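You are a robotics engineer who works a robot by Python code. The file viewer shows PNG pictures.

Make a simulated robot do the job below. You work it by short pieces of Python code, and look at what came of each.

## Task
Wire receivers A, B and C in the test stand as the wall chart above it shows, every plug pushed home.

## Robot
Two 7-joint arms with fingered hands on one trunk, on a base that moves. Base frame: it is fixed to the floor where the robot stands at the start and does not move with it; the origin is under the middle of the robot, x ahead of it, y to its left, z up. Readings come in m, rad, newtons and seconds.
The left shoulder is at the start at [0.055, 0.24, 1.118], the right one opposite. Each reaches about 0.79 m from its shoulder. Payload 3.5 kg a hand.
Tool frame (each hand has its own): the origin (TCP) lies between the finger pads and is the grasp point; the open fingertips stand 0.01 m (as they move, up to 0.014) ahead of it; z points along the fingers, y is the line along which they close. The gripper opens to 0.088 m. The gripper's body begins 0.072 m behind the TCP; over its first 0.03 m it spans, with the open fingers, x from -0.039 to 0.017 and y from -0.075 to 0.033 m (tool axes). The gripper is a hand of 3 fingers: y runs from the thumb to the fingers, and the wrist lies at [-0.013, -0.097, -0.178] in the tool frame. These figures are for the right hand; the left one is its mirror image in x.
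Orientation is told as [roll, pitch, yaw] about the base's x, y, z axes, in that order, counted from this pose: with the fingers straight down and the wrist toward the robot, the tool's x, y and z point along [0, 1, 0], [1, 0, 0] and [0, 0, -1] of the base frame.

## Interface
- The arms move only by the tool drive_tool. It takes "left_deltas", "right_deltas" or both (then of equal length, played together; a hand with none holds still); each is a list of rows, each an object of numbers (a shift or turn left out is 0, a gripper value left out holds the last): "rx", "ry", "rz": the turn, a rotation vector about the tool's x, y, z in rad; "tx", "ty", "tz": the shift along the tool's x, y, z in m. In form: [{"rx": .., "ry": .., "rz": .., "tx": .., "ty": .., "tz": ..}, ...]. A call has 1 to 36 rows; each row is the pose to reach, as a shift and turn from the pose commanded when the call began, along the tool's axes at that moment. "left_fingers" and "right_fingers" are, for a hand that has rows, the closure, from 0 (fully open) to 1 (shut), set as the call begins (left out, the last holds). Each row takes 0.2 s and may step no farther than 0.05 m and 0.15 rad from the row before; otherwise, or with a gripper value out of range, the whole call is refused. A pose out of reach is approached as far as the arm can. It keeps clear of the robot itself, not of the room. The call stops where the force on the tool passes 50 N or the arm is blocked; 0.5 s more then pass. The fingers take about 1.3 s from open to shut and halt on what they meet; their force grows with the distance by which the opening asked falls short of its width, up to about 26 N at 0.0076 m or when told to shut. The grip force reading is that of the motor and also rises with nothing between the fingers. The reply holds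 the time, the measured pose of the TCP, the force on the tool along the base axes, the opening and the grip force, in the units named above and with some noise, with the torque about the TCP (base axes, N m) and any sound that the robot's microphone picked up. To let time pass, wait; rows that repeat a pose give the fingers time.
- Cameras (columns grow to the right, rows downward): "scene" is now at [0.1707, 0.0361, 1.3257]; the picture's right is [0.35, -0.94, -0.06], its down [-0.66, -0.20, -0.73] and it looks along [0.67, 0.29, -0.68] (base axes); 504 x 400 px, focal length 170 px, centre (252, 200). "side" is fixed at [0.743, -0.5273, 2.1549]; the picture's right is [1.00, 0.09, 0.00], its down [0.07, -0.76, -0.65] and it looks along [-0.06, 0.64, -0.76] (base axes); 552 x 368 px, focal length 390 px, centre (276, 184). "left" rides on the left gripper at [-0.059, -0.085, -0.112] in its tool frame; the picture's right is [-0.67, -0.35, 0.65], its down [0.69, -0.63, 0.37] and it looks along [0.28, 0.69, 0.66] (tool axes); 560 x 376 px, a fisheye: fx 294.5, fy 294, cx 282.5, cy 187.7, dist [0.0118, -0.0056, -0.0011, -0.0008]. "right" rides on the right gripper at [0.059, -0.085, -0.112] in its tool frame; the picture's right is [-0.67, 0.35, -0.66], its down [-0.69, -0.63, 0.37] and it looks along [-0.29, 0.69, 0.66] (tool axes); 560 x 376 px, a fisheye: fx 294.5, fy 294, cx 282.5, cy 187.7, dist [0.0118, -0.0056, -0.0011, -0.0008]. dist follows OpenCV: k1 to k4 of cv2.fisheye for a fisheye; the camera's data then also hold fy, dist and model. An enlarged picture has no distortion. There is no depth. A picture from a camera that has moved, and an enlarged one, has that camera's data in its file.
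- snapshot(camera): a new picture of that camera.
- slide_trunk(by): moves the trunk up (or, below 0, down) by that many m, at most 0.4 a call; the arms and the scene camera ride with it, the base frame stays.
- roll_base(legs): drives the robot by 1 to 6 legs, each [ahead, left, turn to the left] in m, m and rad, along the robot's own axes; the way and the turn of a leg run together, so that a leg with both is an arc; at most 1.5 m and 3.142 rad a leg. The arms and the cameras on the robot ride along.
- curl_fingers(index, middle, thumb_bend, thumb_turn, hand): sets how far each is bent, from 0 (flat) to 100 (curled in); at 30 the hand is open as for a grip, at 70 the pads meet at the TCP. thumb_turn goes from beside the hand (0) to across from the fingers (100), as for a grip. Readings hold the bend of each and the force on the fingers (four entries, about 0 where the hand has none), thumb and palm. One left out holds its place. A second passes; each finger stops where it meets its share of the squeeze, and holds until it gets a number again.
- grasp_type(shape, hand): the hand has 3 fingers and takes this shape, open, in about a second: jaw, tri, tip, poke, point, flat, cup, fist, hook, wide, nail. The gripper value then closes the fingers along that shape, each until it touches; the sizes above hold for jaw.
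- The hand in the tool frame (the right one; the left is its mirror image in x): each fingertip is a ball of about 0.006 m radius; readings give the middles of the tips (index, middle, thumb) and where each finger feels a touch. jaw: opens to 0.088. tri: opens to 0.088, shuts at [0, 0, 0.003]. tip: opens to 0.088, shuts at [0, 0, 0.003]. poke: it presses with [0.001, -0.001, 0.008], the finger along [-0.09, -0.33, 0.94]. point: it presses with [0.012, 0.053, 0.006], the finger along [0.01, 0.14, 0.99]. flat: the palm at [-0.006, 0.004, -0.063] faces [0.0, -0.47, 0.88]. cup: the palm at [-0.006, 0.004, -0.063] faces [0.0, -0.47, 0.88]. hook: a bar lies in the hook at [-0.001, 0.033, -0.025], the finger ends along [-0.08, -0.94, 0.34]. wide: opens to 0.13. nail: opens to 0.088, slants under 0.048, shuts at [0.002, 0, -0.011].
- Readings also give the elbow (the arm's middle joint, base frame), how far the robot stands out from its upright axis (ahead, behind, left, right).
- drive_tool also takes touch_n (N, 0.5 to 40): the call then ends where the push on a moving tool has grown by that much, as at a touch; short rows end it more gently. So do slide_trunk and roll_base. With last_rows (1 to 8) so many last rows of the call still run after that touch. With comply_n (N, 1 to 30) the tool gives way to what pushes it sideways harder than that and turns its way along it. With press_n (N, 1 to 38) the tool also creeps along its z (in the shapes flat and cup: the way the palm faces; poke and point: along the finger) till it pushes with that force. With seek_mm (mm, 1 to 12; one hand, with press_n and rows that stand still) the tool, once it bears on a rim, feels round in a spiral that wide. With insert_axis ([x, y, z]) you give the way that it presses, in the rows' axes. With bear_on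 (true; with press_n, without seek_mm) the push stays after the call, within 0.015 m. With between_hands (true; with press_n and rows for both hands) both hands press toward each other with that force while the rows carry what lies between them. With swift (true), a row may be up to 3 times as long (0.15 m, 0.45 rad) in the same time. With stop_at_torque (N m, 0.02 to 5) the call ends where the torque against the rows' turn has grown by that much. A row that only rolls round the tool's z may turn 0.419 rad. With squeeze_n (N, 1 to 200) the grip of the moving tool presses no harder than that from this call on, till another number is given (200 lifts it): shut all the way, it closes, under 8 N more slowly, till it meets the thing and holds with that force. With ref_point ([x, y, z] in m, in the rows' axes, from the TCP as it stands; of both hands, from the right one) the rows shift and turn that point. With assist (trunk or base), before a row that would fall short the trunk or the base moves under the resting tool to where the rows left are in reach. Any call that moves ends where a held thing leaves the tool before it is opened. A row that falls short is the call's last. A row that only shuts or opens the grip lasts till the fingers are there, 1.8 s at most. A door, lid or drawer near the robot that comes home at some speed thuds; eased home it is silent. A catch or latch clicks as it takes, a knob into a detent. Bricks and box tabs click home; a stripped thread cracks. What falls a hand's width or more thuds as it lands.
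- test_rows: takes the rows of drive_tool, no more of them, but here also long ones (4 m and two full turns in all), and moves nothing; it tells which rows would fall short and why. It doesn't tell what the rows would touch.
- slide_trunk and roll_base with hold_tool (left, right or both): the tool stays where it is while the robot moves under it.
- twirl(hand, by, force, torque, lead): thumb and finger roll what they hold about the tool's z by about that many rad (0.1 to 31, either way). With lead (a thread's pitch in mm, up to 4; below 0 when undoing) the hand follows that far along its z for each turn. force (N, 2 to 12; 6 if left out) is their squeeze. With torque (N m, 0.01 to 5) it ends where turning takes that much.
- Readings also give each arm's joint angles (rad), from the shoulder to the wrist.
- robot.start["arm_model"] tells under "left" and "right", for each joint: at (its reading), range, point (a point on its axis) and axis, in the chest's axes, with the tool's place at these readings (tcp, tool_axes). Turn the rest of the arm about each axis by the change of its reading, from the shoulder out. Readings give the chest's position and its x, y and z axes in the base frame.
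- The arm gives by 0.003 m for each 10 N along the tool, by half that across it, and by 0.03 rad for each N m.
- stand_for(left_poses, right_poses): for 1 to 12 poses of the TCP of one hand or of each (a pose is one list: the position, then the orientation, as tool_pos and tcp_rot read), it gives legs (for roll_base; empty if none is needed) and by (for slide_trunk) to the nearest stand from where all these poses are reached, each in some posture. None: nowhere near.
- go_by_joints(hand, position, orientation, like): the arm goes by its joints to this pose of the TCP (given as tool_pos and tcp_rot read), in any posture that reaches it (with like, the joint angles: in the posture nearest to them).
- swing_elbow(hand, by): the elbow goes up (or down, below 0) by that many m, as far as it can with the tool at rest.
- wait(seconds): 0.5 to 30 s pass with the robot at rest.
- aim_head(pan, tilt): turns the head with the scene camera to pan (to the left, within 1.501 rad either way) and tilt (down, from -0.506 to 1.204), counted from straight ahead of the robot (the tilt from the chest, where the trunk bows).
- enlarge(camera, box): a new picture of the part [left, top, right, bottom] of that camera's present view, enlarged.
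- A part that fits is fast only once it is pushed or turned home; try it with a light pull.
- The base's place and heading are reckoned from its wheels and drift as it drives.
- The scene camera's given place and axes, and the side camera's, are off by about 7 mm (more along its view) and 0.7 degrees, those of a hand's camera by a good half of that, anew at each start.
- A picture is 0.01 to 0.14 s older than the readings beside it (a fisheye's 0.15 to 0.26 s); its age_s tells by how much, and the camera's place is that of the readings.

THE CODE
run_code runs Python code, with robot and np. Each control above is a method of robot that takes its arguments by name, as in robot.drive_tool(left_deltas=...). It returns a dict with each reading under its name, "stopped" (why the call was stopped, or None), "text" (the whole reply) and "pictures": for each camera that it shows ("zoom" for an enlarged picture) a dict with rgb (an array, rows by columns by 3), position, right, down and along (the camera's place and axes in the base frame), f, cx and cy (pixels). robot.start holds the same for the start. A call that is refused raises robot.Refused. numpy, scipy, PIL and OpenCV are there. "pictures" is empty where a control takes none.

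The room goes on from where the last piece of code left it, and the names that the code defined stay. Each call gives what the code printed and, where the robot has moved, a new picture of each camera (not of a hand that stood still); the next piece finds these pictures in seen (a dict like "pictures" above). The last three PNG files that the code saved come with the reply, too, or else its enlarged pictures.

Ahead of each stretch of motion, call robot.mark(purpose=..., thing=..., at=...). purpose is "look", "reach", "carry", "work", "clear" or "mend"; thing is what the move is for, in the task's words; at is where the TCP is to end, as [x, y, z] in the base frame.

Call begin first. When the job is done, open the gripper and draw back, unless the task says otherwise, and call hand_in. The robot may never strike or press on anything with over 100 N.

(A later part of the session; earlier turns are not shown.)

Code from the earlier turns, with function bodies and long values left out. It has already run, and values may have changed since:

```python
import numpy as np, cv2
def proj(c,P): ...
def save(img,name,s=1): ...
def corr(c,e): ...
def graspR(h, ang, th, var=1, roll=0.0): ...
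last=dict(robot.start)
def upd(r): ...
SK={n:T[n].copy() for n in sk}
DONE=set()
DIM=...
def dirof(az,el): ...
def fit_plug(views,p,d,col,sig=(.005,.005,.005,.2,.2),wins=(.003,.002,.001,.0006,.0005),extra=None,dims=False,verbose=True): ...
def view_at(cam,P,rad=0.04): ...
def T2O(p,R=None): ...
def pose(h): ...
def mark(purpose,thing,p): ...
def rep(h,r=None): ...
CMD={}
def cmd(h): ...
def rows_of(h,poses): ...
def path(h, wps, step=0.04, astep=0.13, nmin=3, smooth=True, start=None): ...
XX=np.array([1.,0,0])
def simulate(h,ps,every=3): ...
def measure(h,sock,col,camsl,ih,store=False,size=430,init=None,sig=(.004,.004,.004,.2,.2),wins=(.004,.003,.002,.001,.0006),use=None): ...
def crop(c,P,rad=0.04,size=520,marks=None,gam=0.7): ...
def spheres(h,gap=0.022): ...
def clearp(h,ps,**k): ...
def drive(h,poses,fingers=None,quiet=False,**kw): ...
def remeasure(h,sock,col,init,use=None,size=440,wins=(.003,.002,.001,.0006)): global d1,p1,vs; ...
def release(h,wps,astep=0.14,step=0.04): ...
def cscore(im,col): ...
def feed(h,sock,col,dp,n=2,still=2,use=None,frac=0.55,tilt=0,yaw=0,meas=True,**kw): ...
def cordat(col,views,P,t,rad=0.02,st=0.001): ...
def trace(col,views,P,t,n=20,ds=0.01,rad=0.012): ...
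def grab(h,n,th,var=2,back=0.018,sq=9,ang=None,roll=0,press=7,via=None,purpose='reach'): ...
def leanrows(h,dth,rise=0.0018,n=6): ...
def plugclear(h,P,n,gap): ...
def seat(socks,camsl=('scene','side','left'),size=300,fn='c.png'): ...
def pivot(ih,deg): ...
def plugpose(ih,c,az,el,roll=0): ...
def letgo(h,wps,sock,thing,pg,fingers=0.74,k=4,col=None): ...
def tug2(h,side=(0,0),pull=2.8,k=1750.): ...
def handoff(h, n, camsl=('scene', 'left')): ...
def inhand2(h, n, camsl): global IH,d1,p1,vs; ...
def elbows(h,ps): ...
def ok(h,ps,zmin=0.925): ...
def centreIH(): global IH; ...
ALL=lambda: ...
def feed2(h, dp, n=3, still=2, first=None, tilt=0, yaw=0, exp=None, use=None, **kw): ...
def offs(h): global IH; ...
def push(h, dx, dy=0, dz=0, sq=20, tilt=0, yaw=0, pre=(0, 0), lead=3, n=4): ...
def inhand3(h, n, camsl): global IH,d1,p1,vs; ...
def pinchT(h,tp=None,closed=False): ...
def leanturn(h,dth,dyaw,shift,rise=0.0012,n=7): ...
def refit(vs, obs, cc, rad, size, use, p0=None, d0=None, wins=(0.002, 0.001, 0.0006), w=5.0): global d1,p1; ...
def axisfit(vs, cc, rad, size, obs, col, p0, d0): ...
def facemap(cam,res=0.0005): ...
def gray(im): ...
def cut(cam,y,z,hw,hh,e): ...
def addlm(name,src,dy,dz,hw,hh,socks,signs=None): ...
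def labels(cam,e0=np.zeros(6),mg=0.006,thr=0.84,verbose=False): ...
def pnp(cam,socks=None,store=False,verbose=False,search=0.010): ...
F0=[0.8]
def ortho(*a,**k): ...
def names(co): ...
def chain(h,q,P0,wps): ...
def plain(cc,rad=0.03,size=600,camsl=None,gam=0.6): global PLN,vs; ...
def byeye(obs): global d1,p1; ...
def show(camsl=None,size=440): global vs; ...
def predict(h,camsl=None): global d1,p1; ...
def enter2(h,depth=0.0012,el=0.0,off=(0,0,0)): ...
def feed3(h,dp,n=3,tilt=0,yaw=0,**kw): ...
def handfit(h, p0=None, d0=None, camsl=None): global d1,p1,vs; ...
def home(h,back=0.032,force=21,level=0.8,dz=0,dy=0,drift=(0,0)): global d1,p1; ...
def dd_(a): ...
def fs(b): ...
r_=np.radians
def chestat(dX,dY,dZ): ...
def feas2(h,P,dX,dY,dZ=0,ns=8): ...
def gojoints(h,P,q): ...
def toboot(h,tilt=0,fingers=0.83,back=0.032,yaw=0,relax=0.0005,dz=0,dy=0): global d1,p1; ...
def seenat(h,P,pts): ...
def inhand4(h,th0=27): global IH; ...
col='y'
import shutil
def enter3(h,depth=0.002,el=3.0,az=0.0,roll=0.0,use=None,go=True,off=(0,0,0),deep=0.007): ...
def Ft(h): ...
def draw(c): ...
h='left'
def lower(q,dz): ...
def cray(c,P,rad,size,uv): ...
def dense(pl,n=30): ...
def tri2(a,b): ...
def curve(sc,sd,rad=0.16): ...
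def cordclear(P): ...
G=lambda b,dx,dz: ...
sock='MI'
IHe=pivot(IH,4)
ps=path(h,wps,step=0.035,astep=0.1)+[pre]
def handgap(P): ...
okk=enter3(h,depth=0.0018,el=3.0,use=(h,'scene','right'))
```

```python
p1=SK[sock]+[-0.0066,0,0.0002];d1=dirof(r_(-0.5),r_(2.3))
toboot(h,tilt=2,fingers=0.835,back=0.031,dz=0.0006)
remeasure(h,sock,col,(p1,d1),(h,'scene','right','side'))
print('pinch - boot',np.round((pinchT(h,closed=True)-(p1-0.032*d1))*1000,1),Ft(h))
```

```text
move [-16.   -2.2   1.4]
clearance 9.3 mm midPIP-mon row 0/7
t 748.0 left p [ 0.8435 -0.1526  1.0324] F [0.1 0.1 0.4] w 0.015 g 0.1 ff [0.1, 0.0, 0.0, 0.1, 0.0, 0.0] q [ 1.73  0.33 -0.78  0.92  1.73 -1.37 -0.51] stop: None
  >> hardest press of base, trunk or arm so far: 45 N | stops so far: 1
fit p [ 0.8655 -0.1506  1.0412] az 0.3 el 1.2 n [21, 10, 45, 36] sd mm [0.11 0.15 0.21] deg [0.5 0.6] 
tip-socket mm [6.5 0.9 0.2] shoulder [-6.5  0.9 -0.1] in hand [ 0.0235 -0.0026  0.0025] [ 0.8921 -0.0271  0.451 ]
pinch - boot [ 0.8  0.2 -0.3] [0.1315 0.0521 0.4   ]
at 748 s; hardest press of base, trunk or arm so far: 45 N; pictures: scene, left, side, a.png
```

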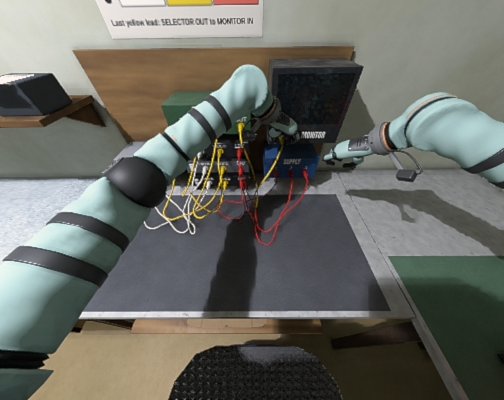

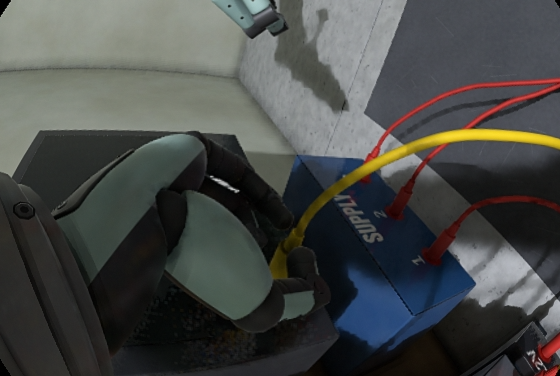

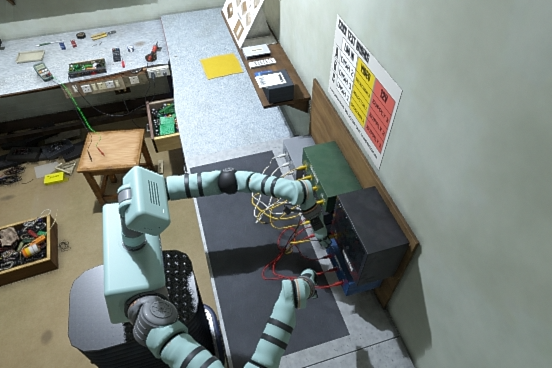

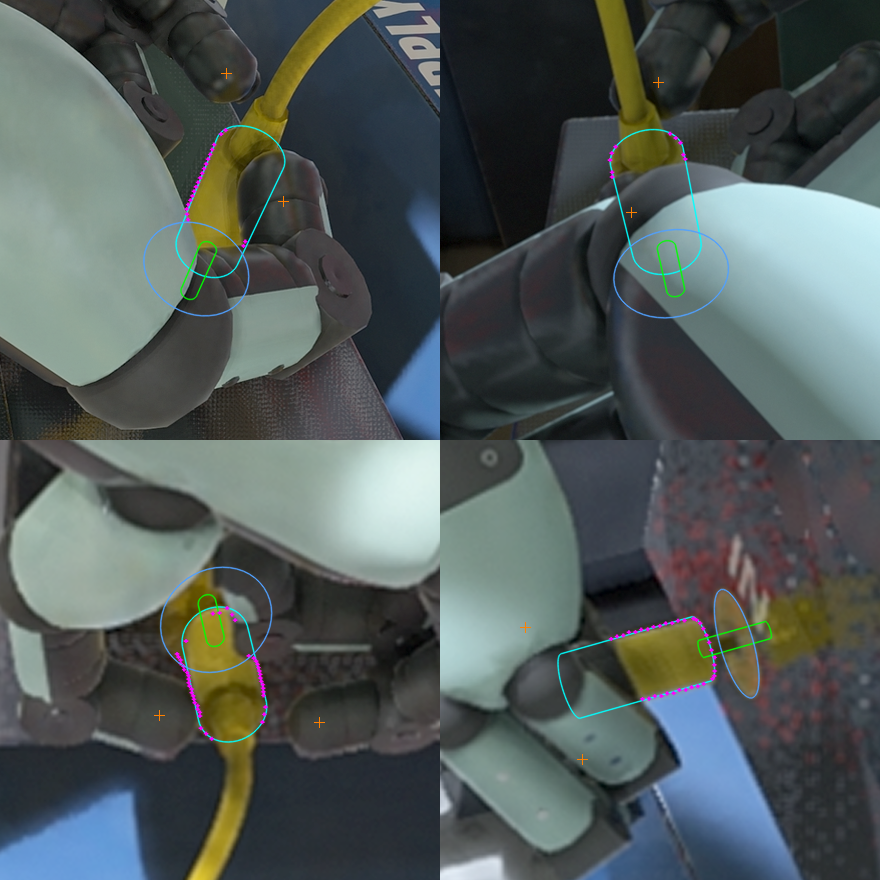

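```python
p,R=cmd(h);p=p+[-0.0002,0,0.0012]
r=drive(h,[(p,R)]*4,fingers=1.0,squeeze_n=8);print(last[h+'_fingertips'],last.get(h+'_touch'))
r=feed3(h,[0.007,0.0004,-0.0008],n=4)
remeasure(h,sock,col,(SK[sock]+[-0.005,0,0],XX),(h,'scene','right','side'));print(Ft(h))
```

```text
t 749.3 left p [ 0.8431 -0.1525  1.0342] F [-0.2 -0.7  0.1] w 0.005 g 3.4 ff [2.5, 0.1, 0.1, 0.1, 2.3, 0.0] q [ 1.74  0.33 -0.78  0.92  1.73 -1.37 -0.51] stop: None
  >> hardest press of base, trunk or arm so far: 45 N | stops so far: 1
[[-0.003, 0.0058, -0.0112], [0.0067, -0.0028, -0.0446], [-0.003, -0.0108, -0.0127]] [[0.0005, 0.0018, -0.0066], None, [-0.0002, -0.0065, -0.0067]]
clear (np.float64(0.017620196089328972), 'midPIP', 'mon')
t 750.8 left p [ 0.8461 -0.1529  1.0338] F [-10.1   0.6  -0.4] w 0.0042 g 7.3 ff [10.5, 0.0, 0.1, 0.0, 9.7, 0.0] q [ 1.75  0.31 -0.77  0.87  1.74 -1.36 -0.55] stop: None
  >> hardest press of base, trunk or arm so far: 45 N | stops so far: 1
[[-0.0039, 0.0065, -0.0111], [0.0072, -0.0018, -0.0491], [-0.0042, -0.0098, -0.0124]] [[-0.001, 0.0012, -0.0065], None, [-0.0012, -0.006, -0.006]]
fit p [ 0.8672 -0.1514  1.0417] az -1.7 el 0.3 n [20, 2, 32, 37] sd mm [0.18 0.14 0.2 ] deg [0.7 0.9] 
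tip-socket mm [ 8.2 -0.4  0.4] shoulder [-4.8  0.   0.3] in hand [ 0.0223 -0.0021  0.003 ] [0.8849 0.0032 0.4658]
[-10.0692   0.6497  -0.4   ]
at 751 s; hardest press of base, trunk or arm so far: 45 N; pictures: scene, left, side, a.png
```

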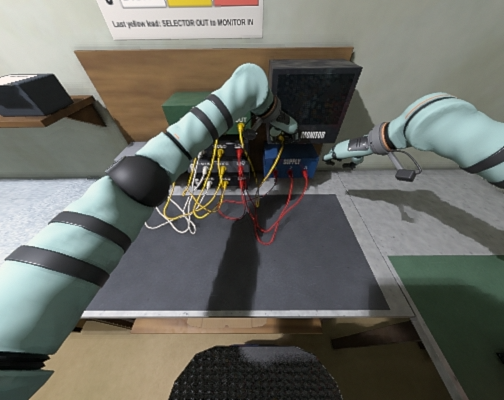

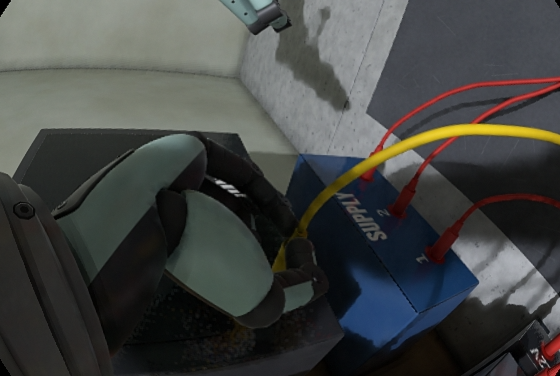

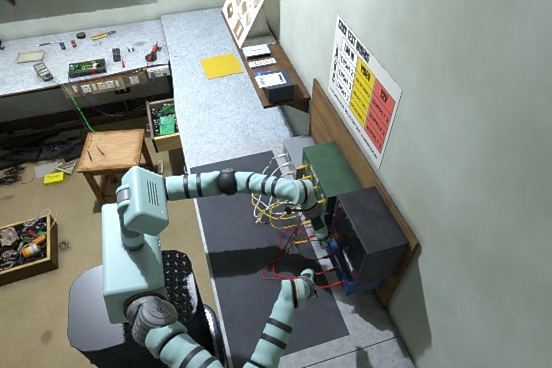

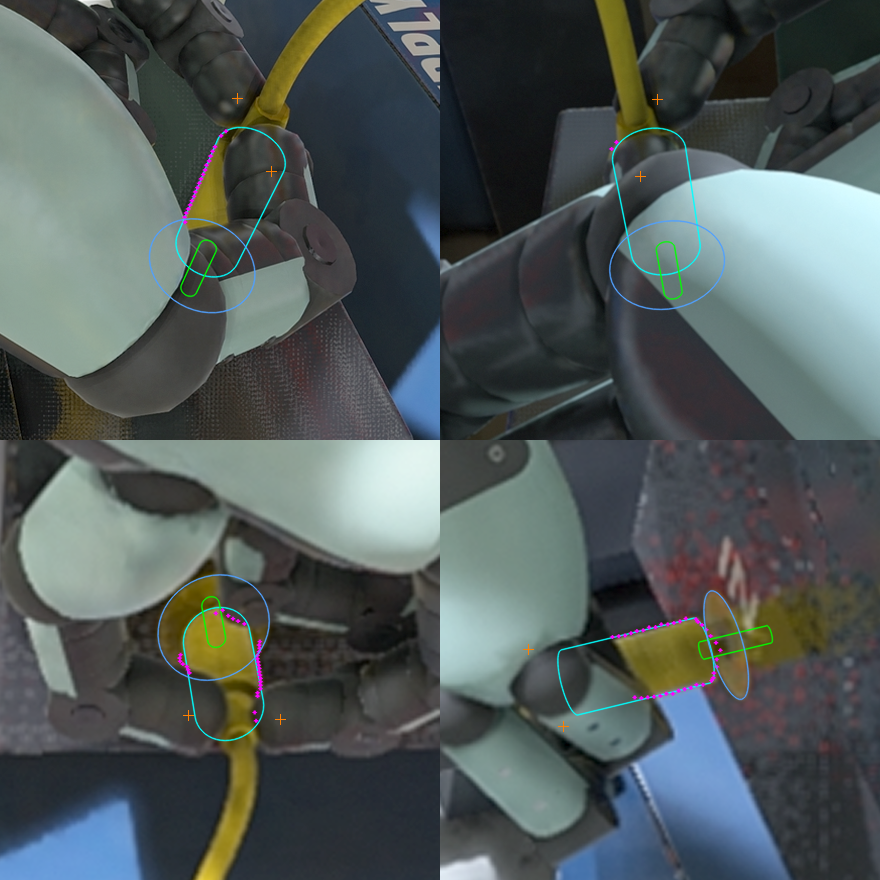

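```python
r=feed3(h,[0.007,0.0002,-0.0008],n=4)
print('snap' in r['text'],Ft(h))
plain(SK[sock]+[-0.012,0,0],rad=0.03,size=480,camsl=[h,'scene','side'])
```

```text
clear (np.float64(0.010620196089328966), 'midPIP', 'mon')
t 752.1 left p [ 0.8515 -0.1542  1.0346] F [-19.6   0.4   0. ] w 0.005 g 8.7 ff [18.6, 0.0, 0.0, 0.0, 12.6, 0.0] q [ 1.76  0.28 -0.76  0.8   1.74 -1.36 -0.6 ] stop: None
  >> heard: snap | hardest press of base, trunk or arm so far: 45 N | stops so far: 1
[[-0.0039, 0.0065, -0.0111], [0.0072, -0.0018, -0.0491], [-0.0042, -0.0098, -0.0124]] [[-0.0015, 0.0018, -0.0071], None, [-0.001, -0.0055, -0.0064]]
True [-19.5504   0.3915   0.    ]
['left', 'scene', 'side']
at 752 s; hardest press of base, trunk or arm so far: 45 N; pictures: scene, left, side, a.png
```

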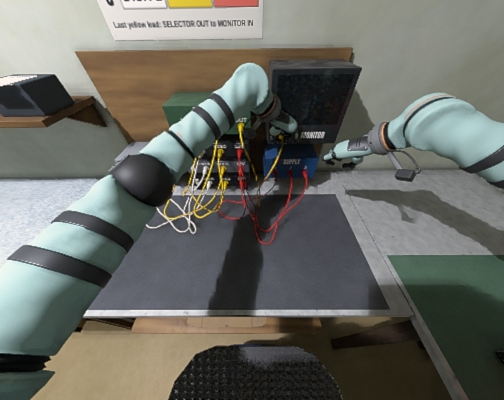

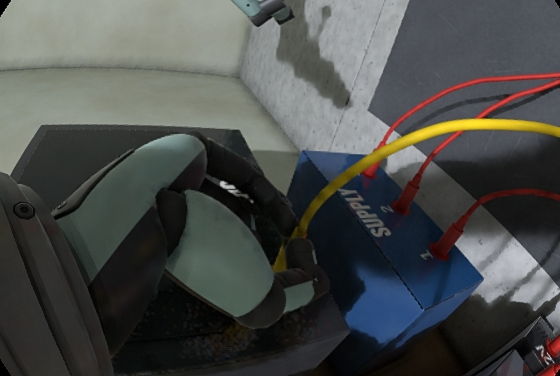

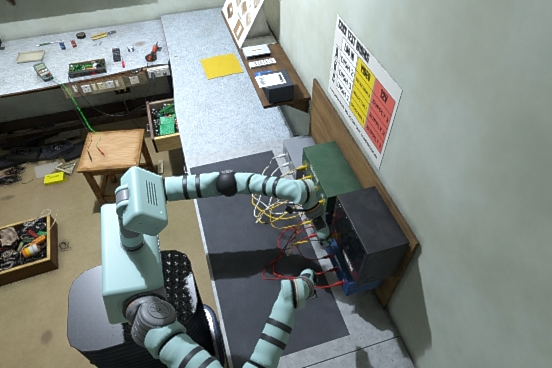

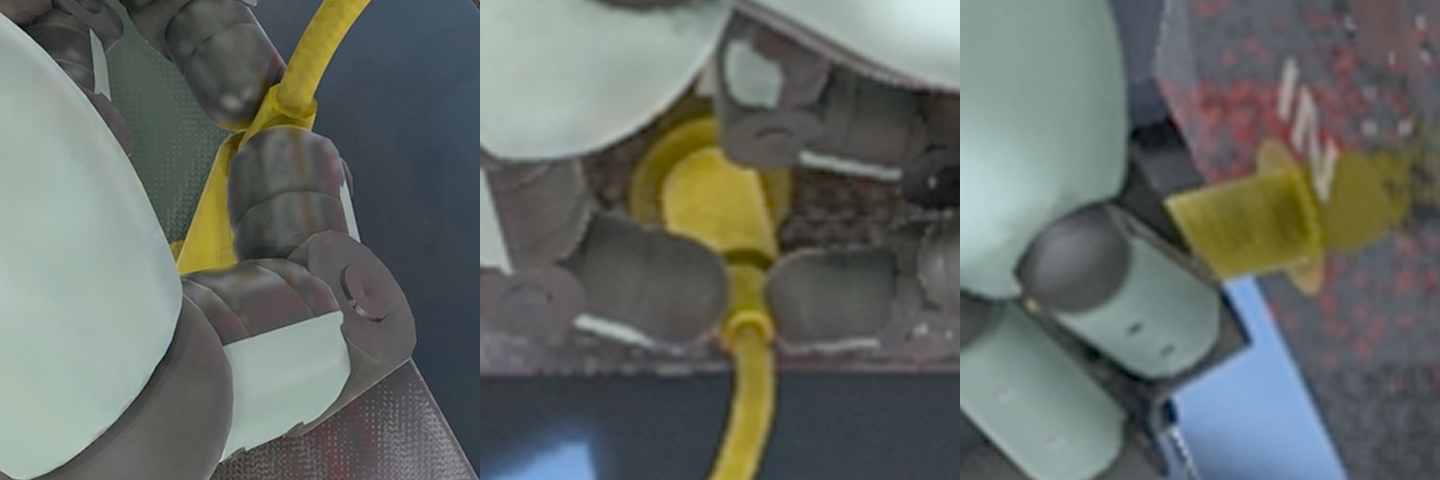

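```python
mark('work','light pull on the yellow lead plug in MONITOR IN',cmd(h)[0]+np.array([-0.011,-0.0003,0.0004]))
F=tug2(h,(-0.0003,0.0004),pull=2.5,k=1980);print(F)
plain(SK[sock]+[-0.012,0,0],rad=0.03,size=480,camsl=[h,'scene','side'])
print(pose('right'),last['right_joint angles'],last['left_joint angles'])
```

```text
t 753.6 left p [ 0.8457 -0.1528  1.0324] F [ 1.3 -0.3  0.6] w 0.0019 g 7.7 ff [5.2, 0.1, 0.0, 0.0, 5.2, 0.0] q [ 1.74  0.32 -0.77  0.9   1.73 -1.37 -0.53] stop: None
  >> hardest press of base, trunk or arm so far: 45 N | stops so far: 1
[ 1.2726 -0.3324  0.6   ]
['left', 'scene', 'side']
(array([ 0.7553, -0.299 ,  1.0136]), array([[-0.8222,  0.3278,  0.4653],
       [ 0.2852,  0.9448, -0.1614],
       [-0.4925,  0.    , -0.8703]])) [1.258, 1.361, -0.721, 1.904, 1.834, -1.192, -0.209] [1.74, 0.316, -0.771, 0.895, 1.731, -1.368, -0.527]
at 754 s; hardest press of base, trunk or arm so far: 45 N; pictures: scene, left, side, a.png
```

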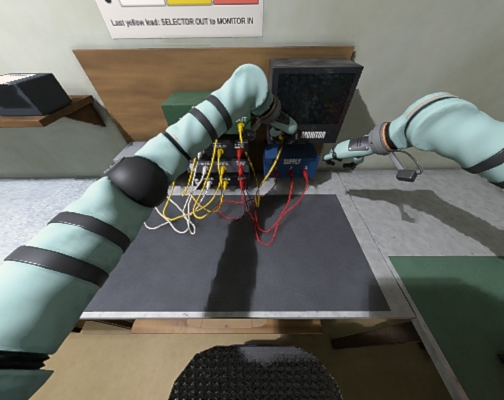

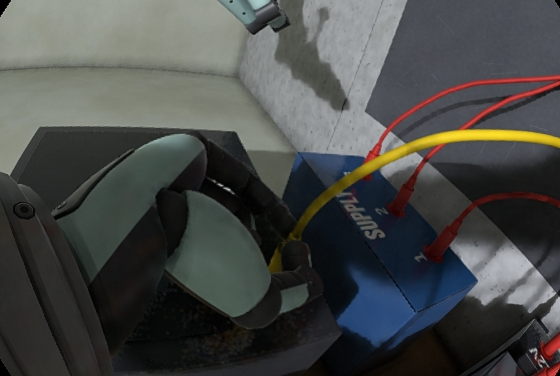

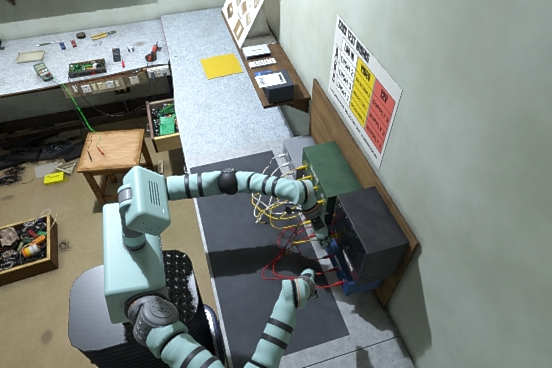

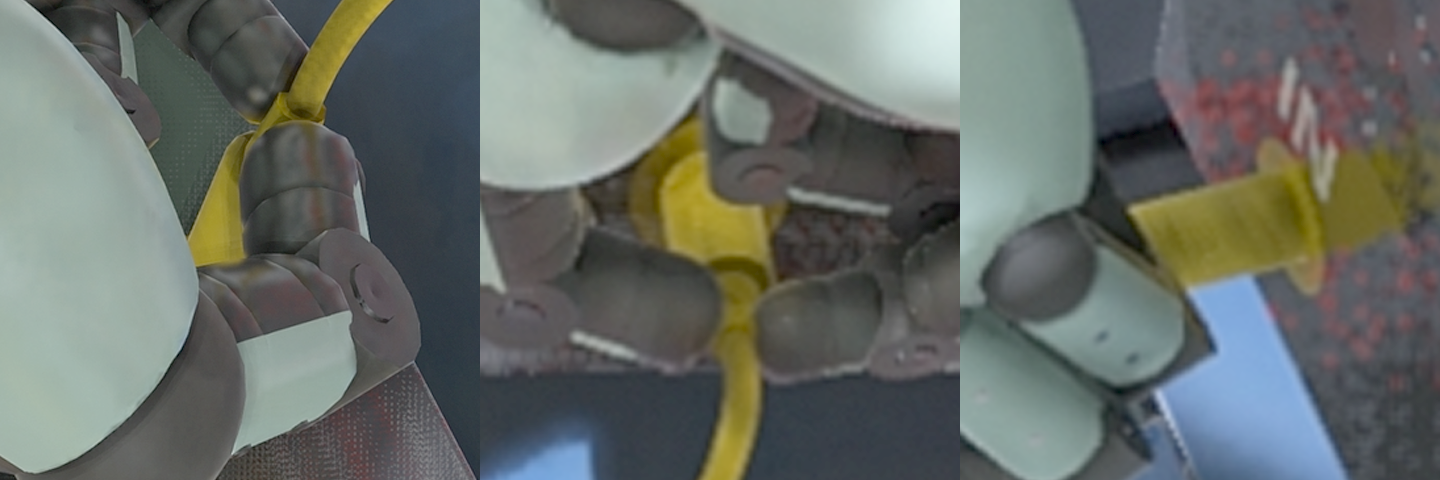

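```python
DONE.add('MI')
p,R=cmd('left');pr,Rr=cmd('right')
Rl=graspR('left',r_(8),r_(22),2,0)
wps=[(p+[-0.075,0.005,0.075],R),(np.array([0.71,0.05,1.125]),R),(np.array([0.655,0.30,1.09]),Rl)]
ps=release('left',wps);print(len(ps));simulate('left',ps,every=2);clearp('left',ps[2:],gap=0.02,skip=('MI',));clearp('left',ps[4:],gap=0.088);print(ok('left',ps))
Pr=(np.array([0.665,-0.33,1.06]),Rr)
pr_=path('right',[Pr],nmin=10);simulate('right',pr_);clearp('right',pr_,gap=0.088);print(ok('right',pr_))
print([handgap(P) for P in ps[:8]])
```

```text
18
    [ 0.847 -0.152  1.031] [ 1.73  0.32 -0.77  0.9   1.73 -1.36 -0.54] 0.0 [0.58 0.13 1.1 ]
    [ 0.838 -0.152  1.049] [ 1.75  0.34 -0.77  0.95  1.75 -1.4  -0.48] 0.0 [0.58 0.14 1.11]
    [ 0.782 -0.148  1.098] [ 1.78  0.47 -0.78  1.25  1.81 -1.51 -0.2 ] 0.0 [0.58 0.17 1.13]
    [ 0.752 -0.086  1.112] [ 1.71  0.67 -0.74  1.52  1.91 -1.58 -0.1 ] 0.0 [0.57 0.23 1.13]
    [ 0.729 -0.012  1.119] [ 1.62  0.88 -0.66  1.7   2.05 -1.62 -0.1 ] 0.0 [0.55 0.3  1.13]
    [0.707 0.062 1.123] [ 1.5   1.09 -0.55  1.82  2.2  -1.64 -0.16] 0.0 [0.51 0.36 1.12]
    [0.691 0.137 1.113] [ 1.33  1.29 -0.43  1.86  2.33 -1.64 -0.26] 0.0 [0.46 0.41 1.12]
    [0.674 0.212 1.102] [ 1.1   1.48 -0.28  1.84  2.47 -1.63 -0.41] 0.0 [0.4  0.44 1.12]
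    [0.659 0.283 1.092] [ 0.8   1.65 -0.09  1.76  2.62 -1.61 -0.61] 0.0 [0.35 0.46 1.14]
    [0.655 0.3   1.09 ] [ 0.7   1.68 -0.03  1.73  2.65 -1.61 -0.66] 0.0 [0.34 0.46 1.14]
min margin 0.21
clearance 30.2 mm midPIP-mon row 0/16
clearance 65.9 mm thDIP-SO row 0/14
elbow lowest [0.576 0.131 1.105] row 0 end [0.34 0.46 1.14] ikerr 0.000
True
    [ 0.75  -0.3    1.016] [ 1.26  1.36 -0.72  1.92  1.83 -1.2  -0.19] 0.0 [ 0.44 -0.56  1.11]
    [ 0.72  -0.31   1.032] [ 1.24  1.48 -0.68  2.01  1.9  -1.19 -0.18] 0.0 [ 0.42 -0.57  1.13]
    [ 0.689 -0.321  1.048] [ 1.21  1.6  -0.63  2.1   1.98 -1.16 -0.18] 0.0 [ 0.38 -0.58  1.15]
    [ 0.665 -0.33   1.06 ] [ 1.18  1.72 -0.58  2.16  2.06 -1.12 -0.22] 0.0 [ 0.36 -0.59  1.16]
min margin 0.35
clearance 92.5 mm idxPIP-MI row 0/10
elbow lowest [ 0.443 -0.557  1.109] row 0 end [ 0.36 -0.59  1.16] ikerr 0.000
True
[83, 83, 82, 75, 73, 97, 132, 169]
at 754 s; hardest press of base, trunk or arm so far: 45 N; pictures: scene, side
```

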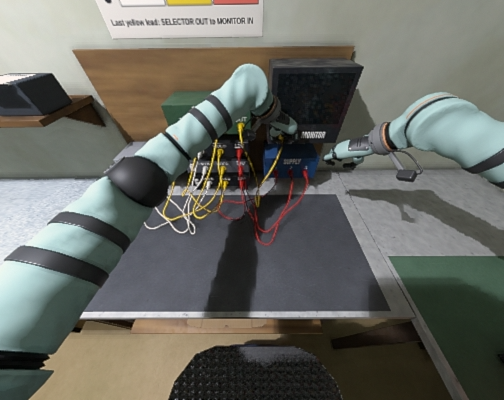

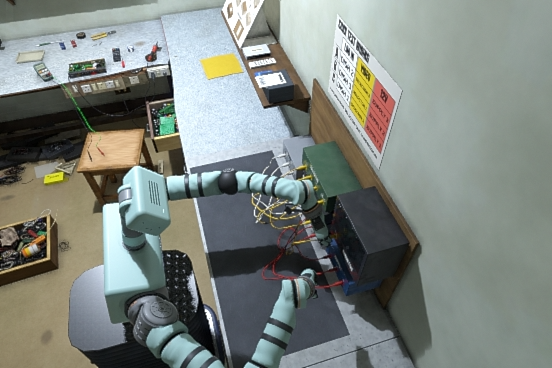

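```python
Pr=(np.array([0.665,-0.275,1.06]),Rr)
simulate('right',path('right',[Pr],nmin=10))
mark('clear','yellow lead plug in MONITOR IN',wps[-1][0])
drive('left',ps[:4],fingers=0.82,squeeze_n=200)
pl=path('left',wps[1:],step=0.045,astep=0.14);pr_=[(pr,Rr)]*1+path('right',[Pr],nmin=len(pl)-1)
assert len(pl)==len(pr_) and ok('left',pl) and ok('right',pr_)
def gap2(A,B):
    nm,C,rr=spheres('left',0.088);W=C@A[1].T+A[0];n2,C2,r2=spheres('right',0.088);W2=C2@B[1].T+B[0]
    return round(float((np.linalg.norm(W[:,None]-W2[None],axis=2)-rr[:,None]-r2[None]).min())*1000)
g=[gap2(a_,b_) for a_,b_ in zip(pl,pr_)];print(g);clearp('left',pl,gap=0.088);assert min(g)>25
r=upd(robot.drive_tool(left_deltas=rows_of('left',pl),right_deltas=rows_of('right',pr_),left_fingers=0.0,right_fingers=0.0))
CMD['left']=T2O(*pl[-1]);CMD['right']=T2O(*pr_[-1]);rep('left');rep('right');print(r['stopped'],[l for l in r['text'].split('\n') if 'heard' in l])
```

```text
[ 0.75  -0.297  1.016] [ 1.27  1.36 -0.73  1.92  1.83 -1.2  -0.18] 0.0 [ 0.44 -0.56  1.11]
    [ 0.72  -0.289  1.032] [ 1.29  1.42 -0.71  2.03  1.85 -1.22 -0.09] 0.0 [ 0.43 -0.56  1.12]
    [ 0.689 -0.281  1.048] [ 1.31  1.49 -0.69  2.14  1.88 -1.24  0.  ] 0.0 [ 0.42 -0.57  1.14]
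    [ 0.665 -0.275  1.06 ] [ 1.34  1.53 -0.67  2.22  1.92 -1.25  0.07] 0.0 [ 0.41 -0.57  1.15]
min margin 0.3
t 755.6 left p [ 0.8141 -0.1518  1.0752] F [-0.9 -0.  -0.1] w 0.0157 g 0.1 ff [0.0, 0.0, 0.0, 0.0, 0.1, 0.0] q [ 1.77  0.39 -0.77  1.08  1.77 -1.46 -0.34] stop: None
  >> hardest press of base, trunk or arm so far: 45 N | stops so far: 1
elbow lowest [0.567 0.244 1.116] row 2 end [0.34 0.46 1.14] ikerr 0.000
elbow lowest [ 0.446 -0.554  1.106] row 0 end [ 0.41 -0.57  1.15] ikerr 0.000
[57, 75, 102, 133, 165, 198, 230, 263, 297, 333, 369, 402, 419]
clearance 36.7 mm thDIP-SO row 0/13
t 759.2 left p [0.6527 0.2986 1.0908] F [-0.7 -0.2 -0.1] w 0.0798 g 0.1 ff [0.0, 0.1, 0.0, 0.0, 0.0, 0.1] q [ 0.73  1.71 -0.06  1.75  2.66 -1.58 -0.67] stop: None
t 759.2 right p [ 0.6652 -0.2739  1.0603] F [ 0.3 -0.  -0.2] w 0.0825 g 0.1 ff [0.0, 0.0, 0.0, 0.1, 0.0, 0.0] q [ 1.33  1.55 -0.66  2.22  1.93 -1.24  0.06] stop: None
None []
at 759 s; hardest press of base, trunk or arm so far: 45 N; pictures: scene, right, left, side
```

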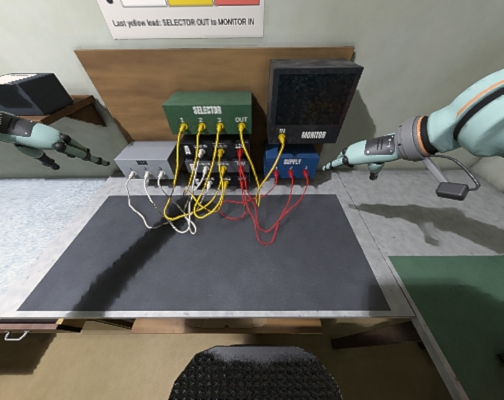

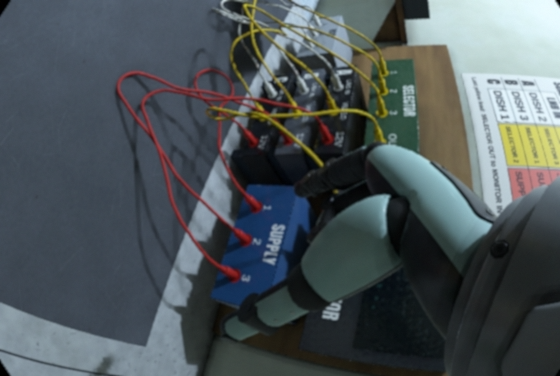

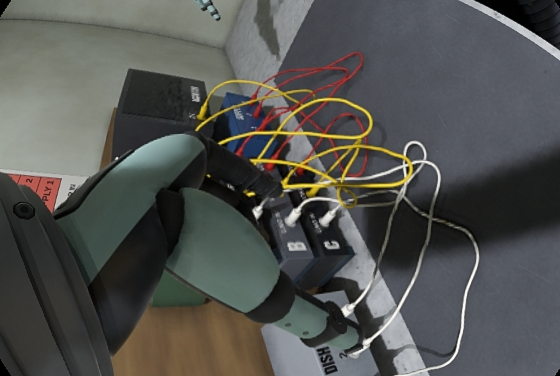

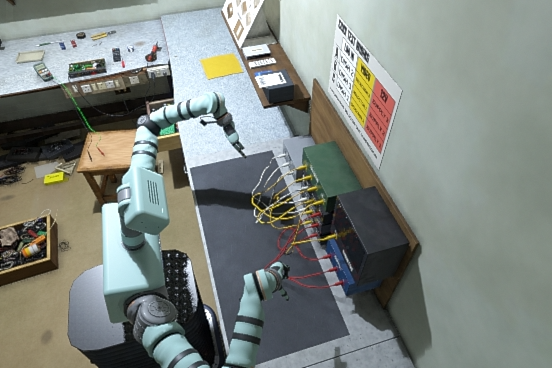

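```python
names=['S1','S2','S3','SO','MI','AL','AV','AP','D1','P1','BL','BV','BP','D2','P2','CL','CV','CP','D3','P3']
def sheet(cam,fn,rad=0.03,size=290):
    e_=pnp(cam,verbose=False);ims=[]
    for s in names:
        c_=SK[s]+[-0.012,0,0];v=view_at(cam,c_,rad*1.3)
        if v is None: im=np.zeros((size,size,3),np.uint8)
        else:
            v=corr(v,e_);im=crop(v,c_,rad,size,gam=0.65).copy()
            cen=proj(v,c_);k=size/2/(rad*v['f']/((c_-v['position'])@v['along']))
            for x in (-0.0255,):
                ring=np.array([(proj(v,SK[s]+[x,0.0062*np.cos(t),0.0062*np.sin(t)])-cen)*k+size/2 for t in np.linspace(0,6.283,24)])
                cv2.polylines(im,[np.round(ring).astype(np.int32)],True,(0,255,255),1)
        cv2.putText(im,s,(5,20),0,0.7,(0,255,0),2);ims.append(im)
    save(np.vstack([np.hstack(ims[i:i+5]) for i in range(0,20,5)]),fn)
sheet('side','a.png'); sheet('scene','b.png')
```

```text
at 771 s; hardest press of base, trunk or arm so far: 45 N; pictures: a.png, b.png
```

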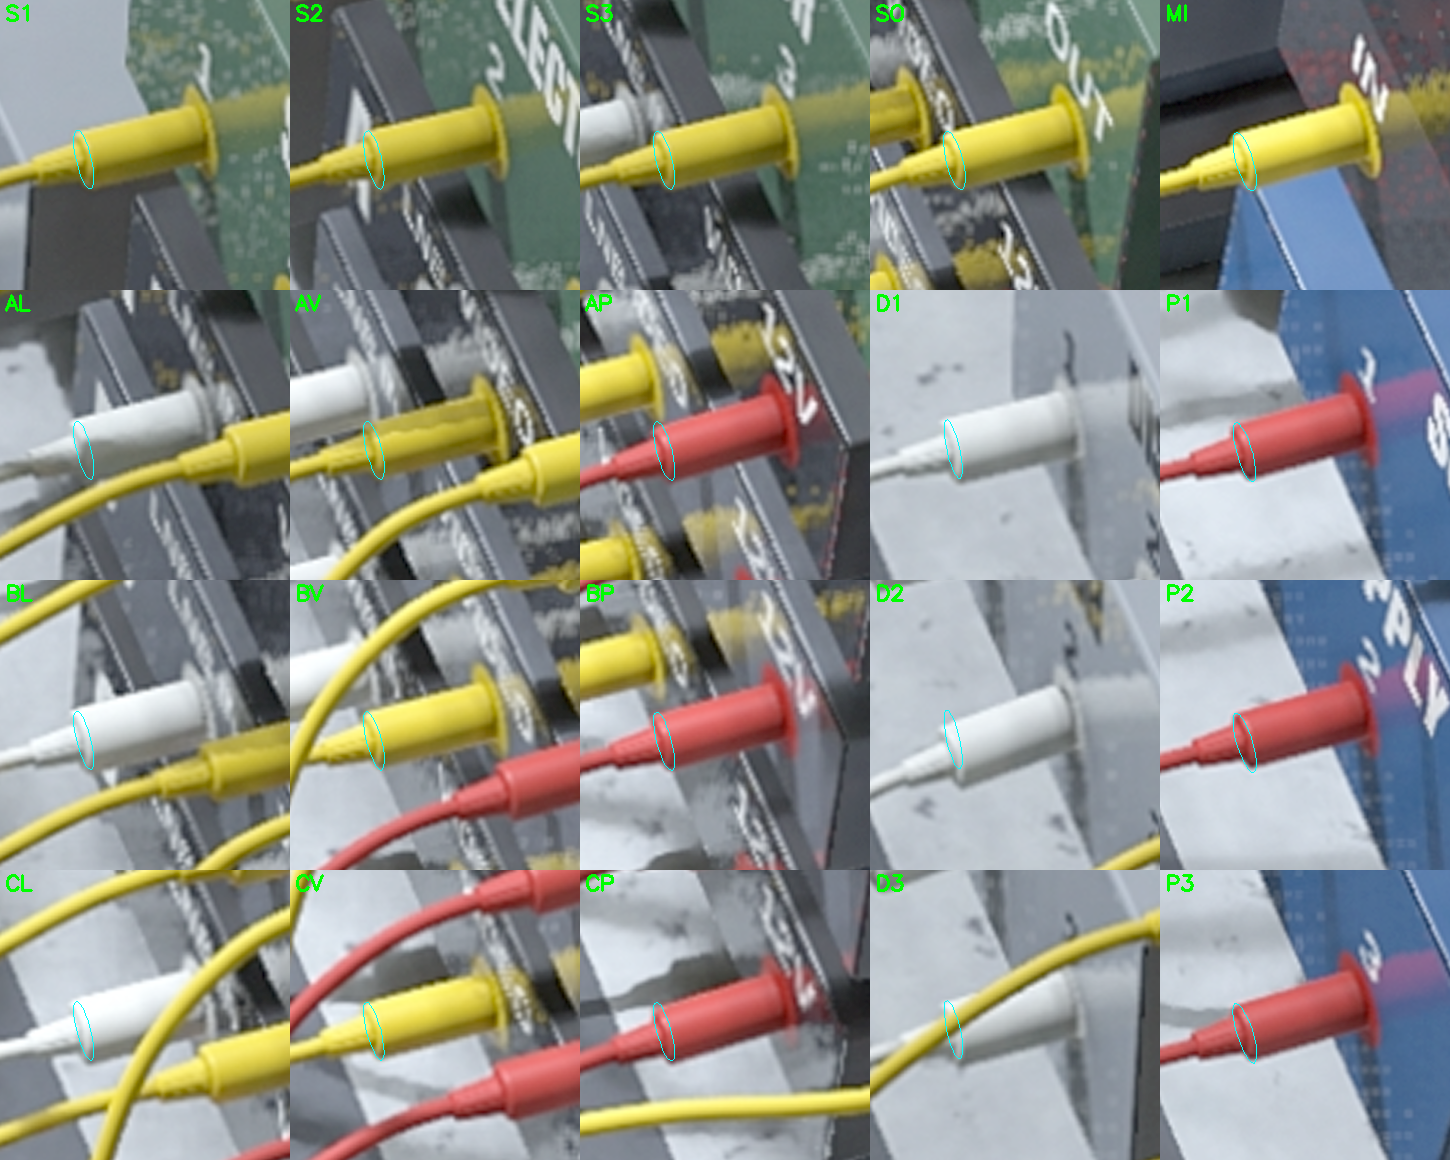

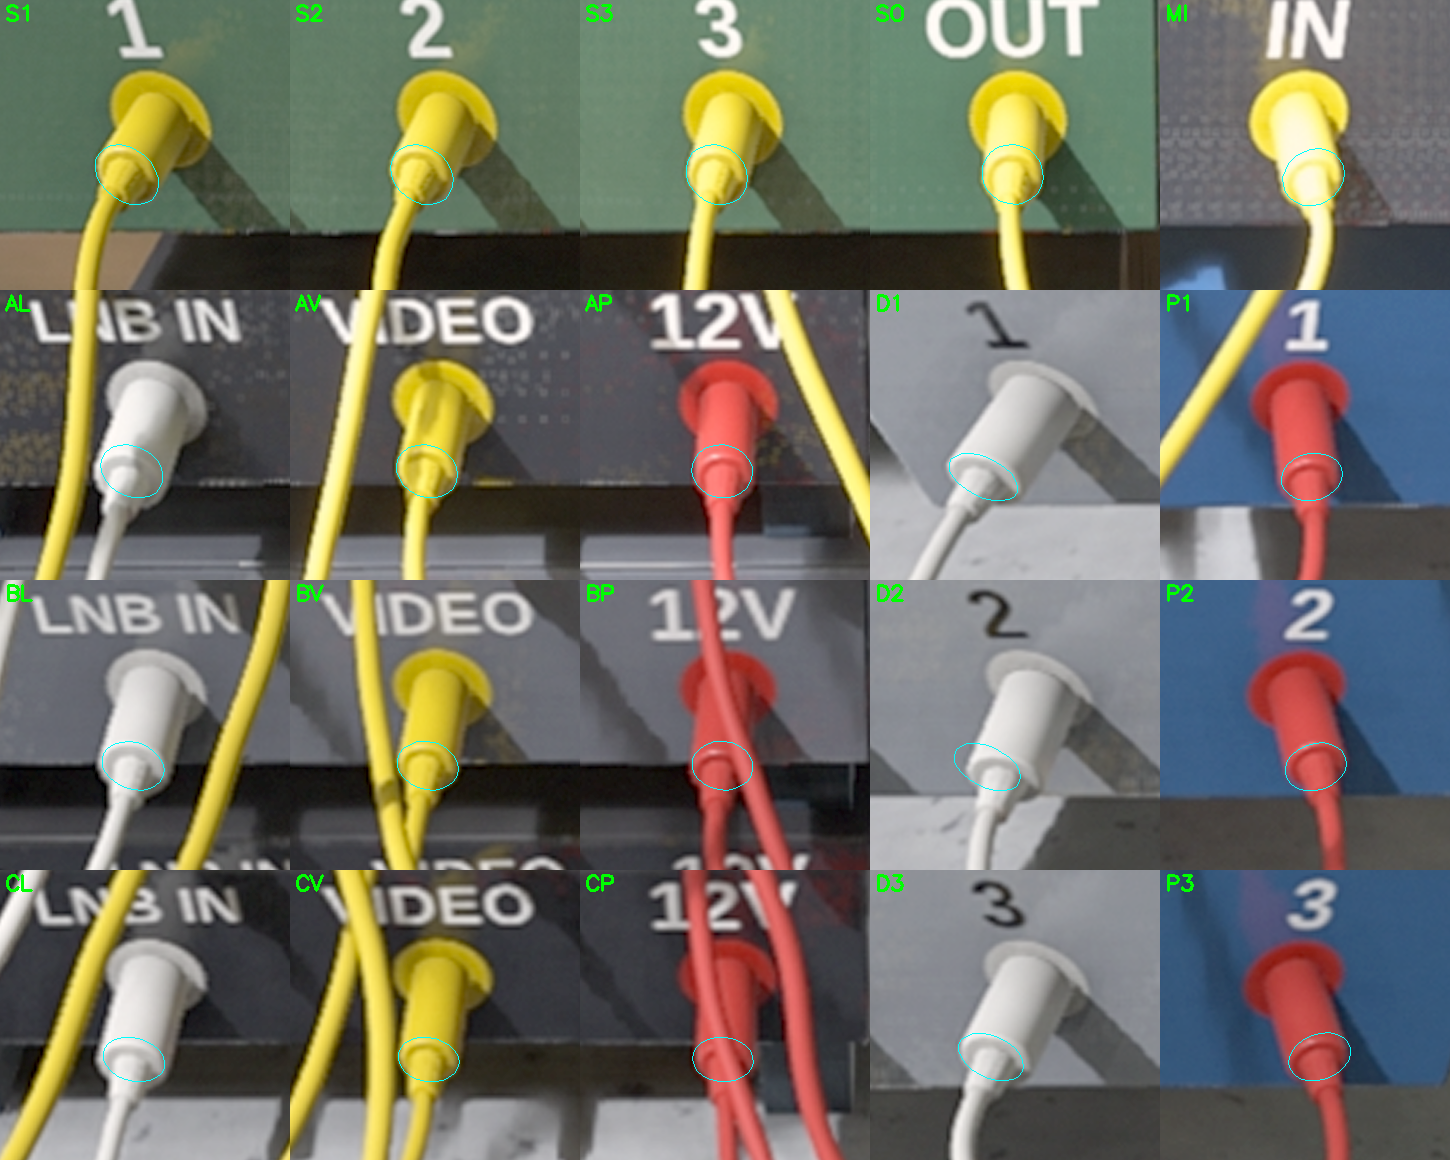

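```python
print(DIM)
rows=[]
E={c:pnp(c,verbose=False) for c in ('scene','side','left')}
for s,az in (('D2',6),('D1',0),('D3',0),('AL',-2)):
    c_=SK[s]+[-0.012,0,0];vv=[]
    for c in ('scene','side','left'):
        v=view_at(c,c_,0.035)
        if v is not None: vv.append(corr(v,E[c]))
    print(s,end=' ');a_,d_,ed=fit_plug(vv[:2],SK[s]+[-0.0004,0,0],dirof(r_(az),0),'w',sig=(.002,.001,.001,.15,.15),wins=(.002,.001,.0006));print('   shoulder',np.round((a_-SK[s])*1000,1))
    ims=[crop(v,c_,0.024,400,gam=1.5) for v in vv]+[np.zeros((400,400,3),np.uint8)]*(3-len(vv))
    rows.append(np.hstack(ims))
save(np.vstack(rows[:2]),'a.png');save(np.vstack(rows[2:]),'b.png')
```

```text
{'y': {'R': 0.006, 'L': 0.0255, 'Rp': 0.0016, 'Lp': 0.013}, 'w': {'R': 0.007, 'L': 0.0255, 'Rp': 0.00475, 'Lp': 0.009}, 'r': {'R': 0.0059, 'L': 0.0255, 'Rp': 0.00275, 'Lp': 0.01}}
D2 fit p [0.8709 0.3365 0.8998] az 3.2 el -0.2 n [2, 28] sd mm [0.33 0.63 0.72] deg [2.2 2.3] 
   shoulder [-1.1 -2.1 -1.6]
D1 fit p [0.8711 0.3927 0.9003] az -7.7 el 1.5 n [1, 26] sd mm [0.64 0.69 0.74] deg [5.1 5.4] 
   shoulder [-0.9 -0.9 -1. ]
D3 fit p [0.8726 0.2827 0.9008] az 4.4 el -1.5 n [3, 21] sd mm [0.49 0.65 0.75] deg [1.8 2.9] 
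   shoulder [ 0.6 -0.9 -0.6]
AL fit p [0.8722 0.1147 0.9912] az -6.0 el 3.3 n [17, 37] sd mm [0.3  0.37 0.45] deg [2.7 3.5] 
   shoulder [ 0.2  1.1 -0. ]
at 778 s; hardest press of base, trunk or arm so far: 45 N; pictures: a.png, b.png
```

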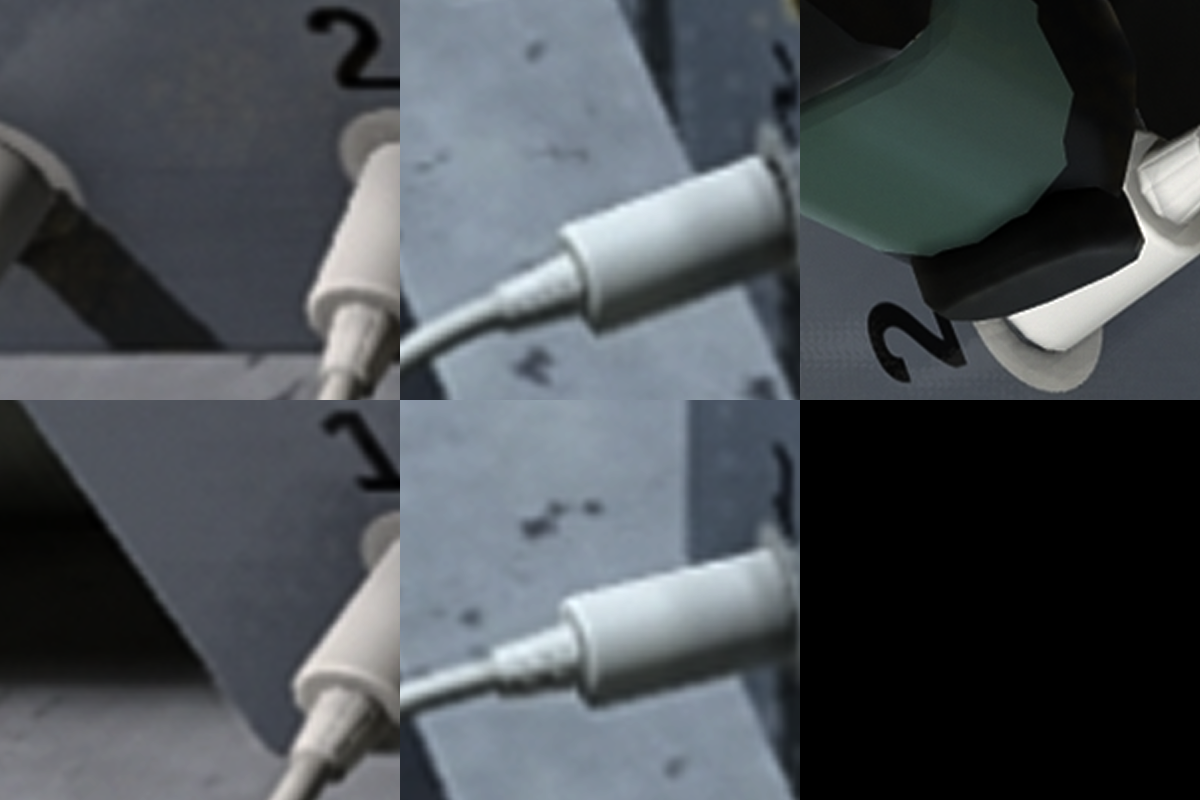

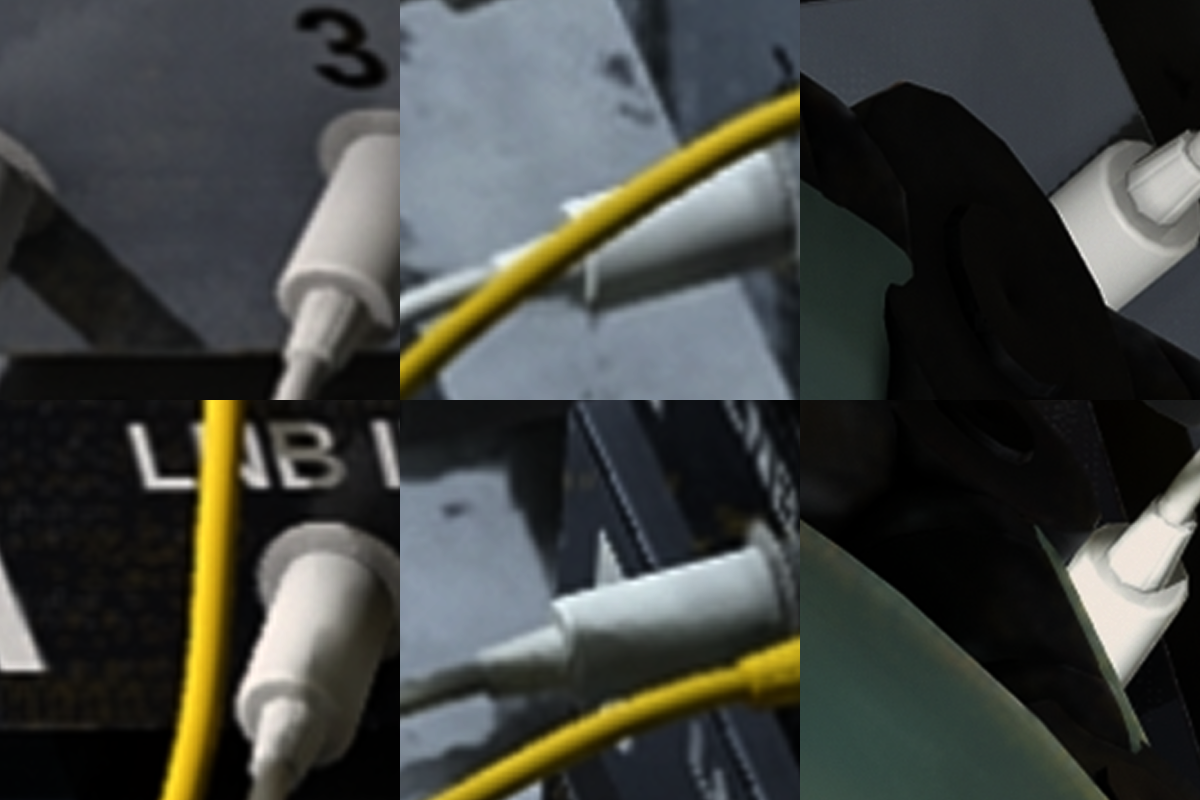

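```python
def closeup(cam,P,rad,size,gam=1.0):
    P=np.array(P,float);v=corr(view_at(cam,P,rad*1.4),pnp(cam,verbose=False));return v,crop(v,P,rad,size,gam=gam)
print(SK['D2'],c_,SK['AL'])
out=[];VV={}
for cam in('side','scene'):
    row=[]
    for s_ in('D1','D2','D3'):
        v_,im_=closeup(cam,SK[s_]+[-0.012,0,0],0.028,500,1.3);VV[cam,s_]=v_;row.append(im_)
    out.append(np.hstack(row))
save(np.vstack(out),'a.png')
v_,im_=closeup('left',SK['D2']+[-0.012,0,0],0.03,700,0.9);save(im_,'b.png')
```

```text
[0.872  0.3386 0.9014] [0.86   0.1136 0.9913] [0.872  0.1136 0.9913]
at 782 s; hardest press of base, trunk or arm so far: 45 N; pictures: a.png, b.png
```

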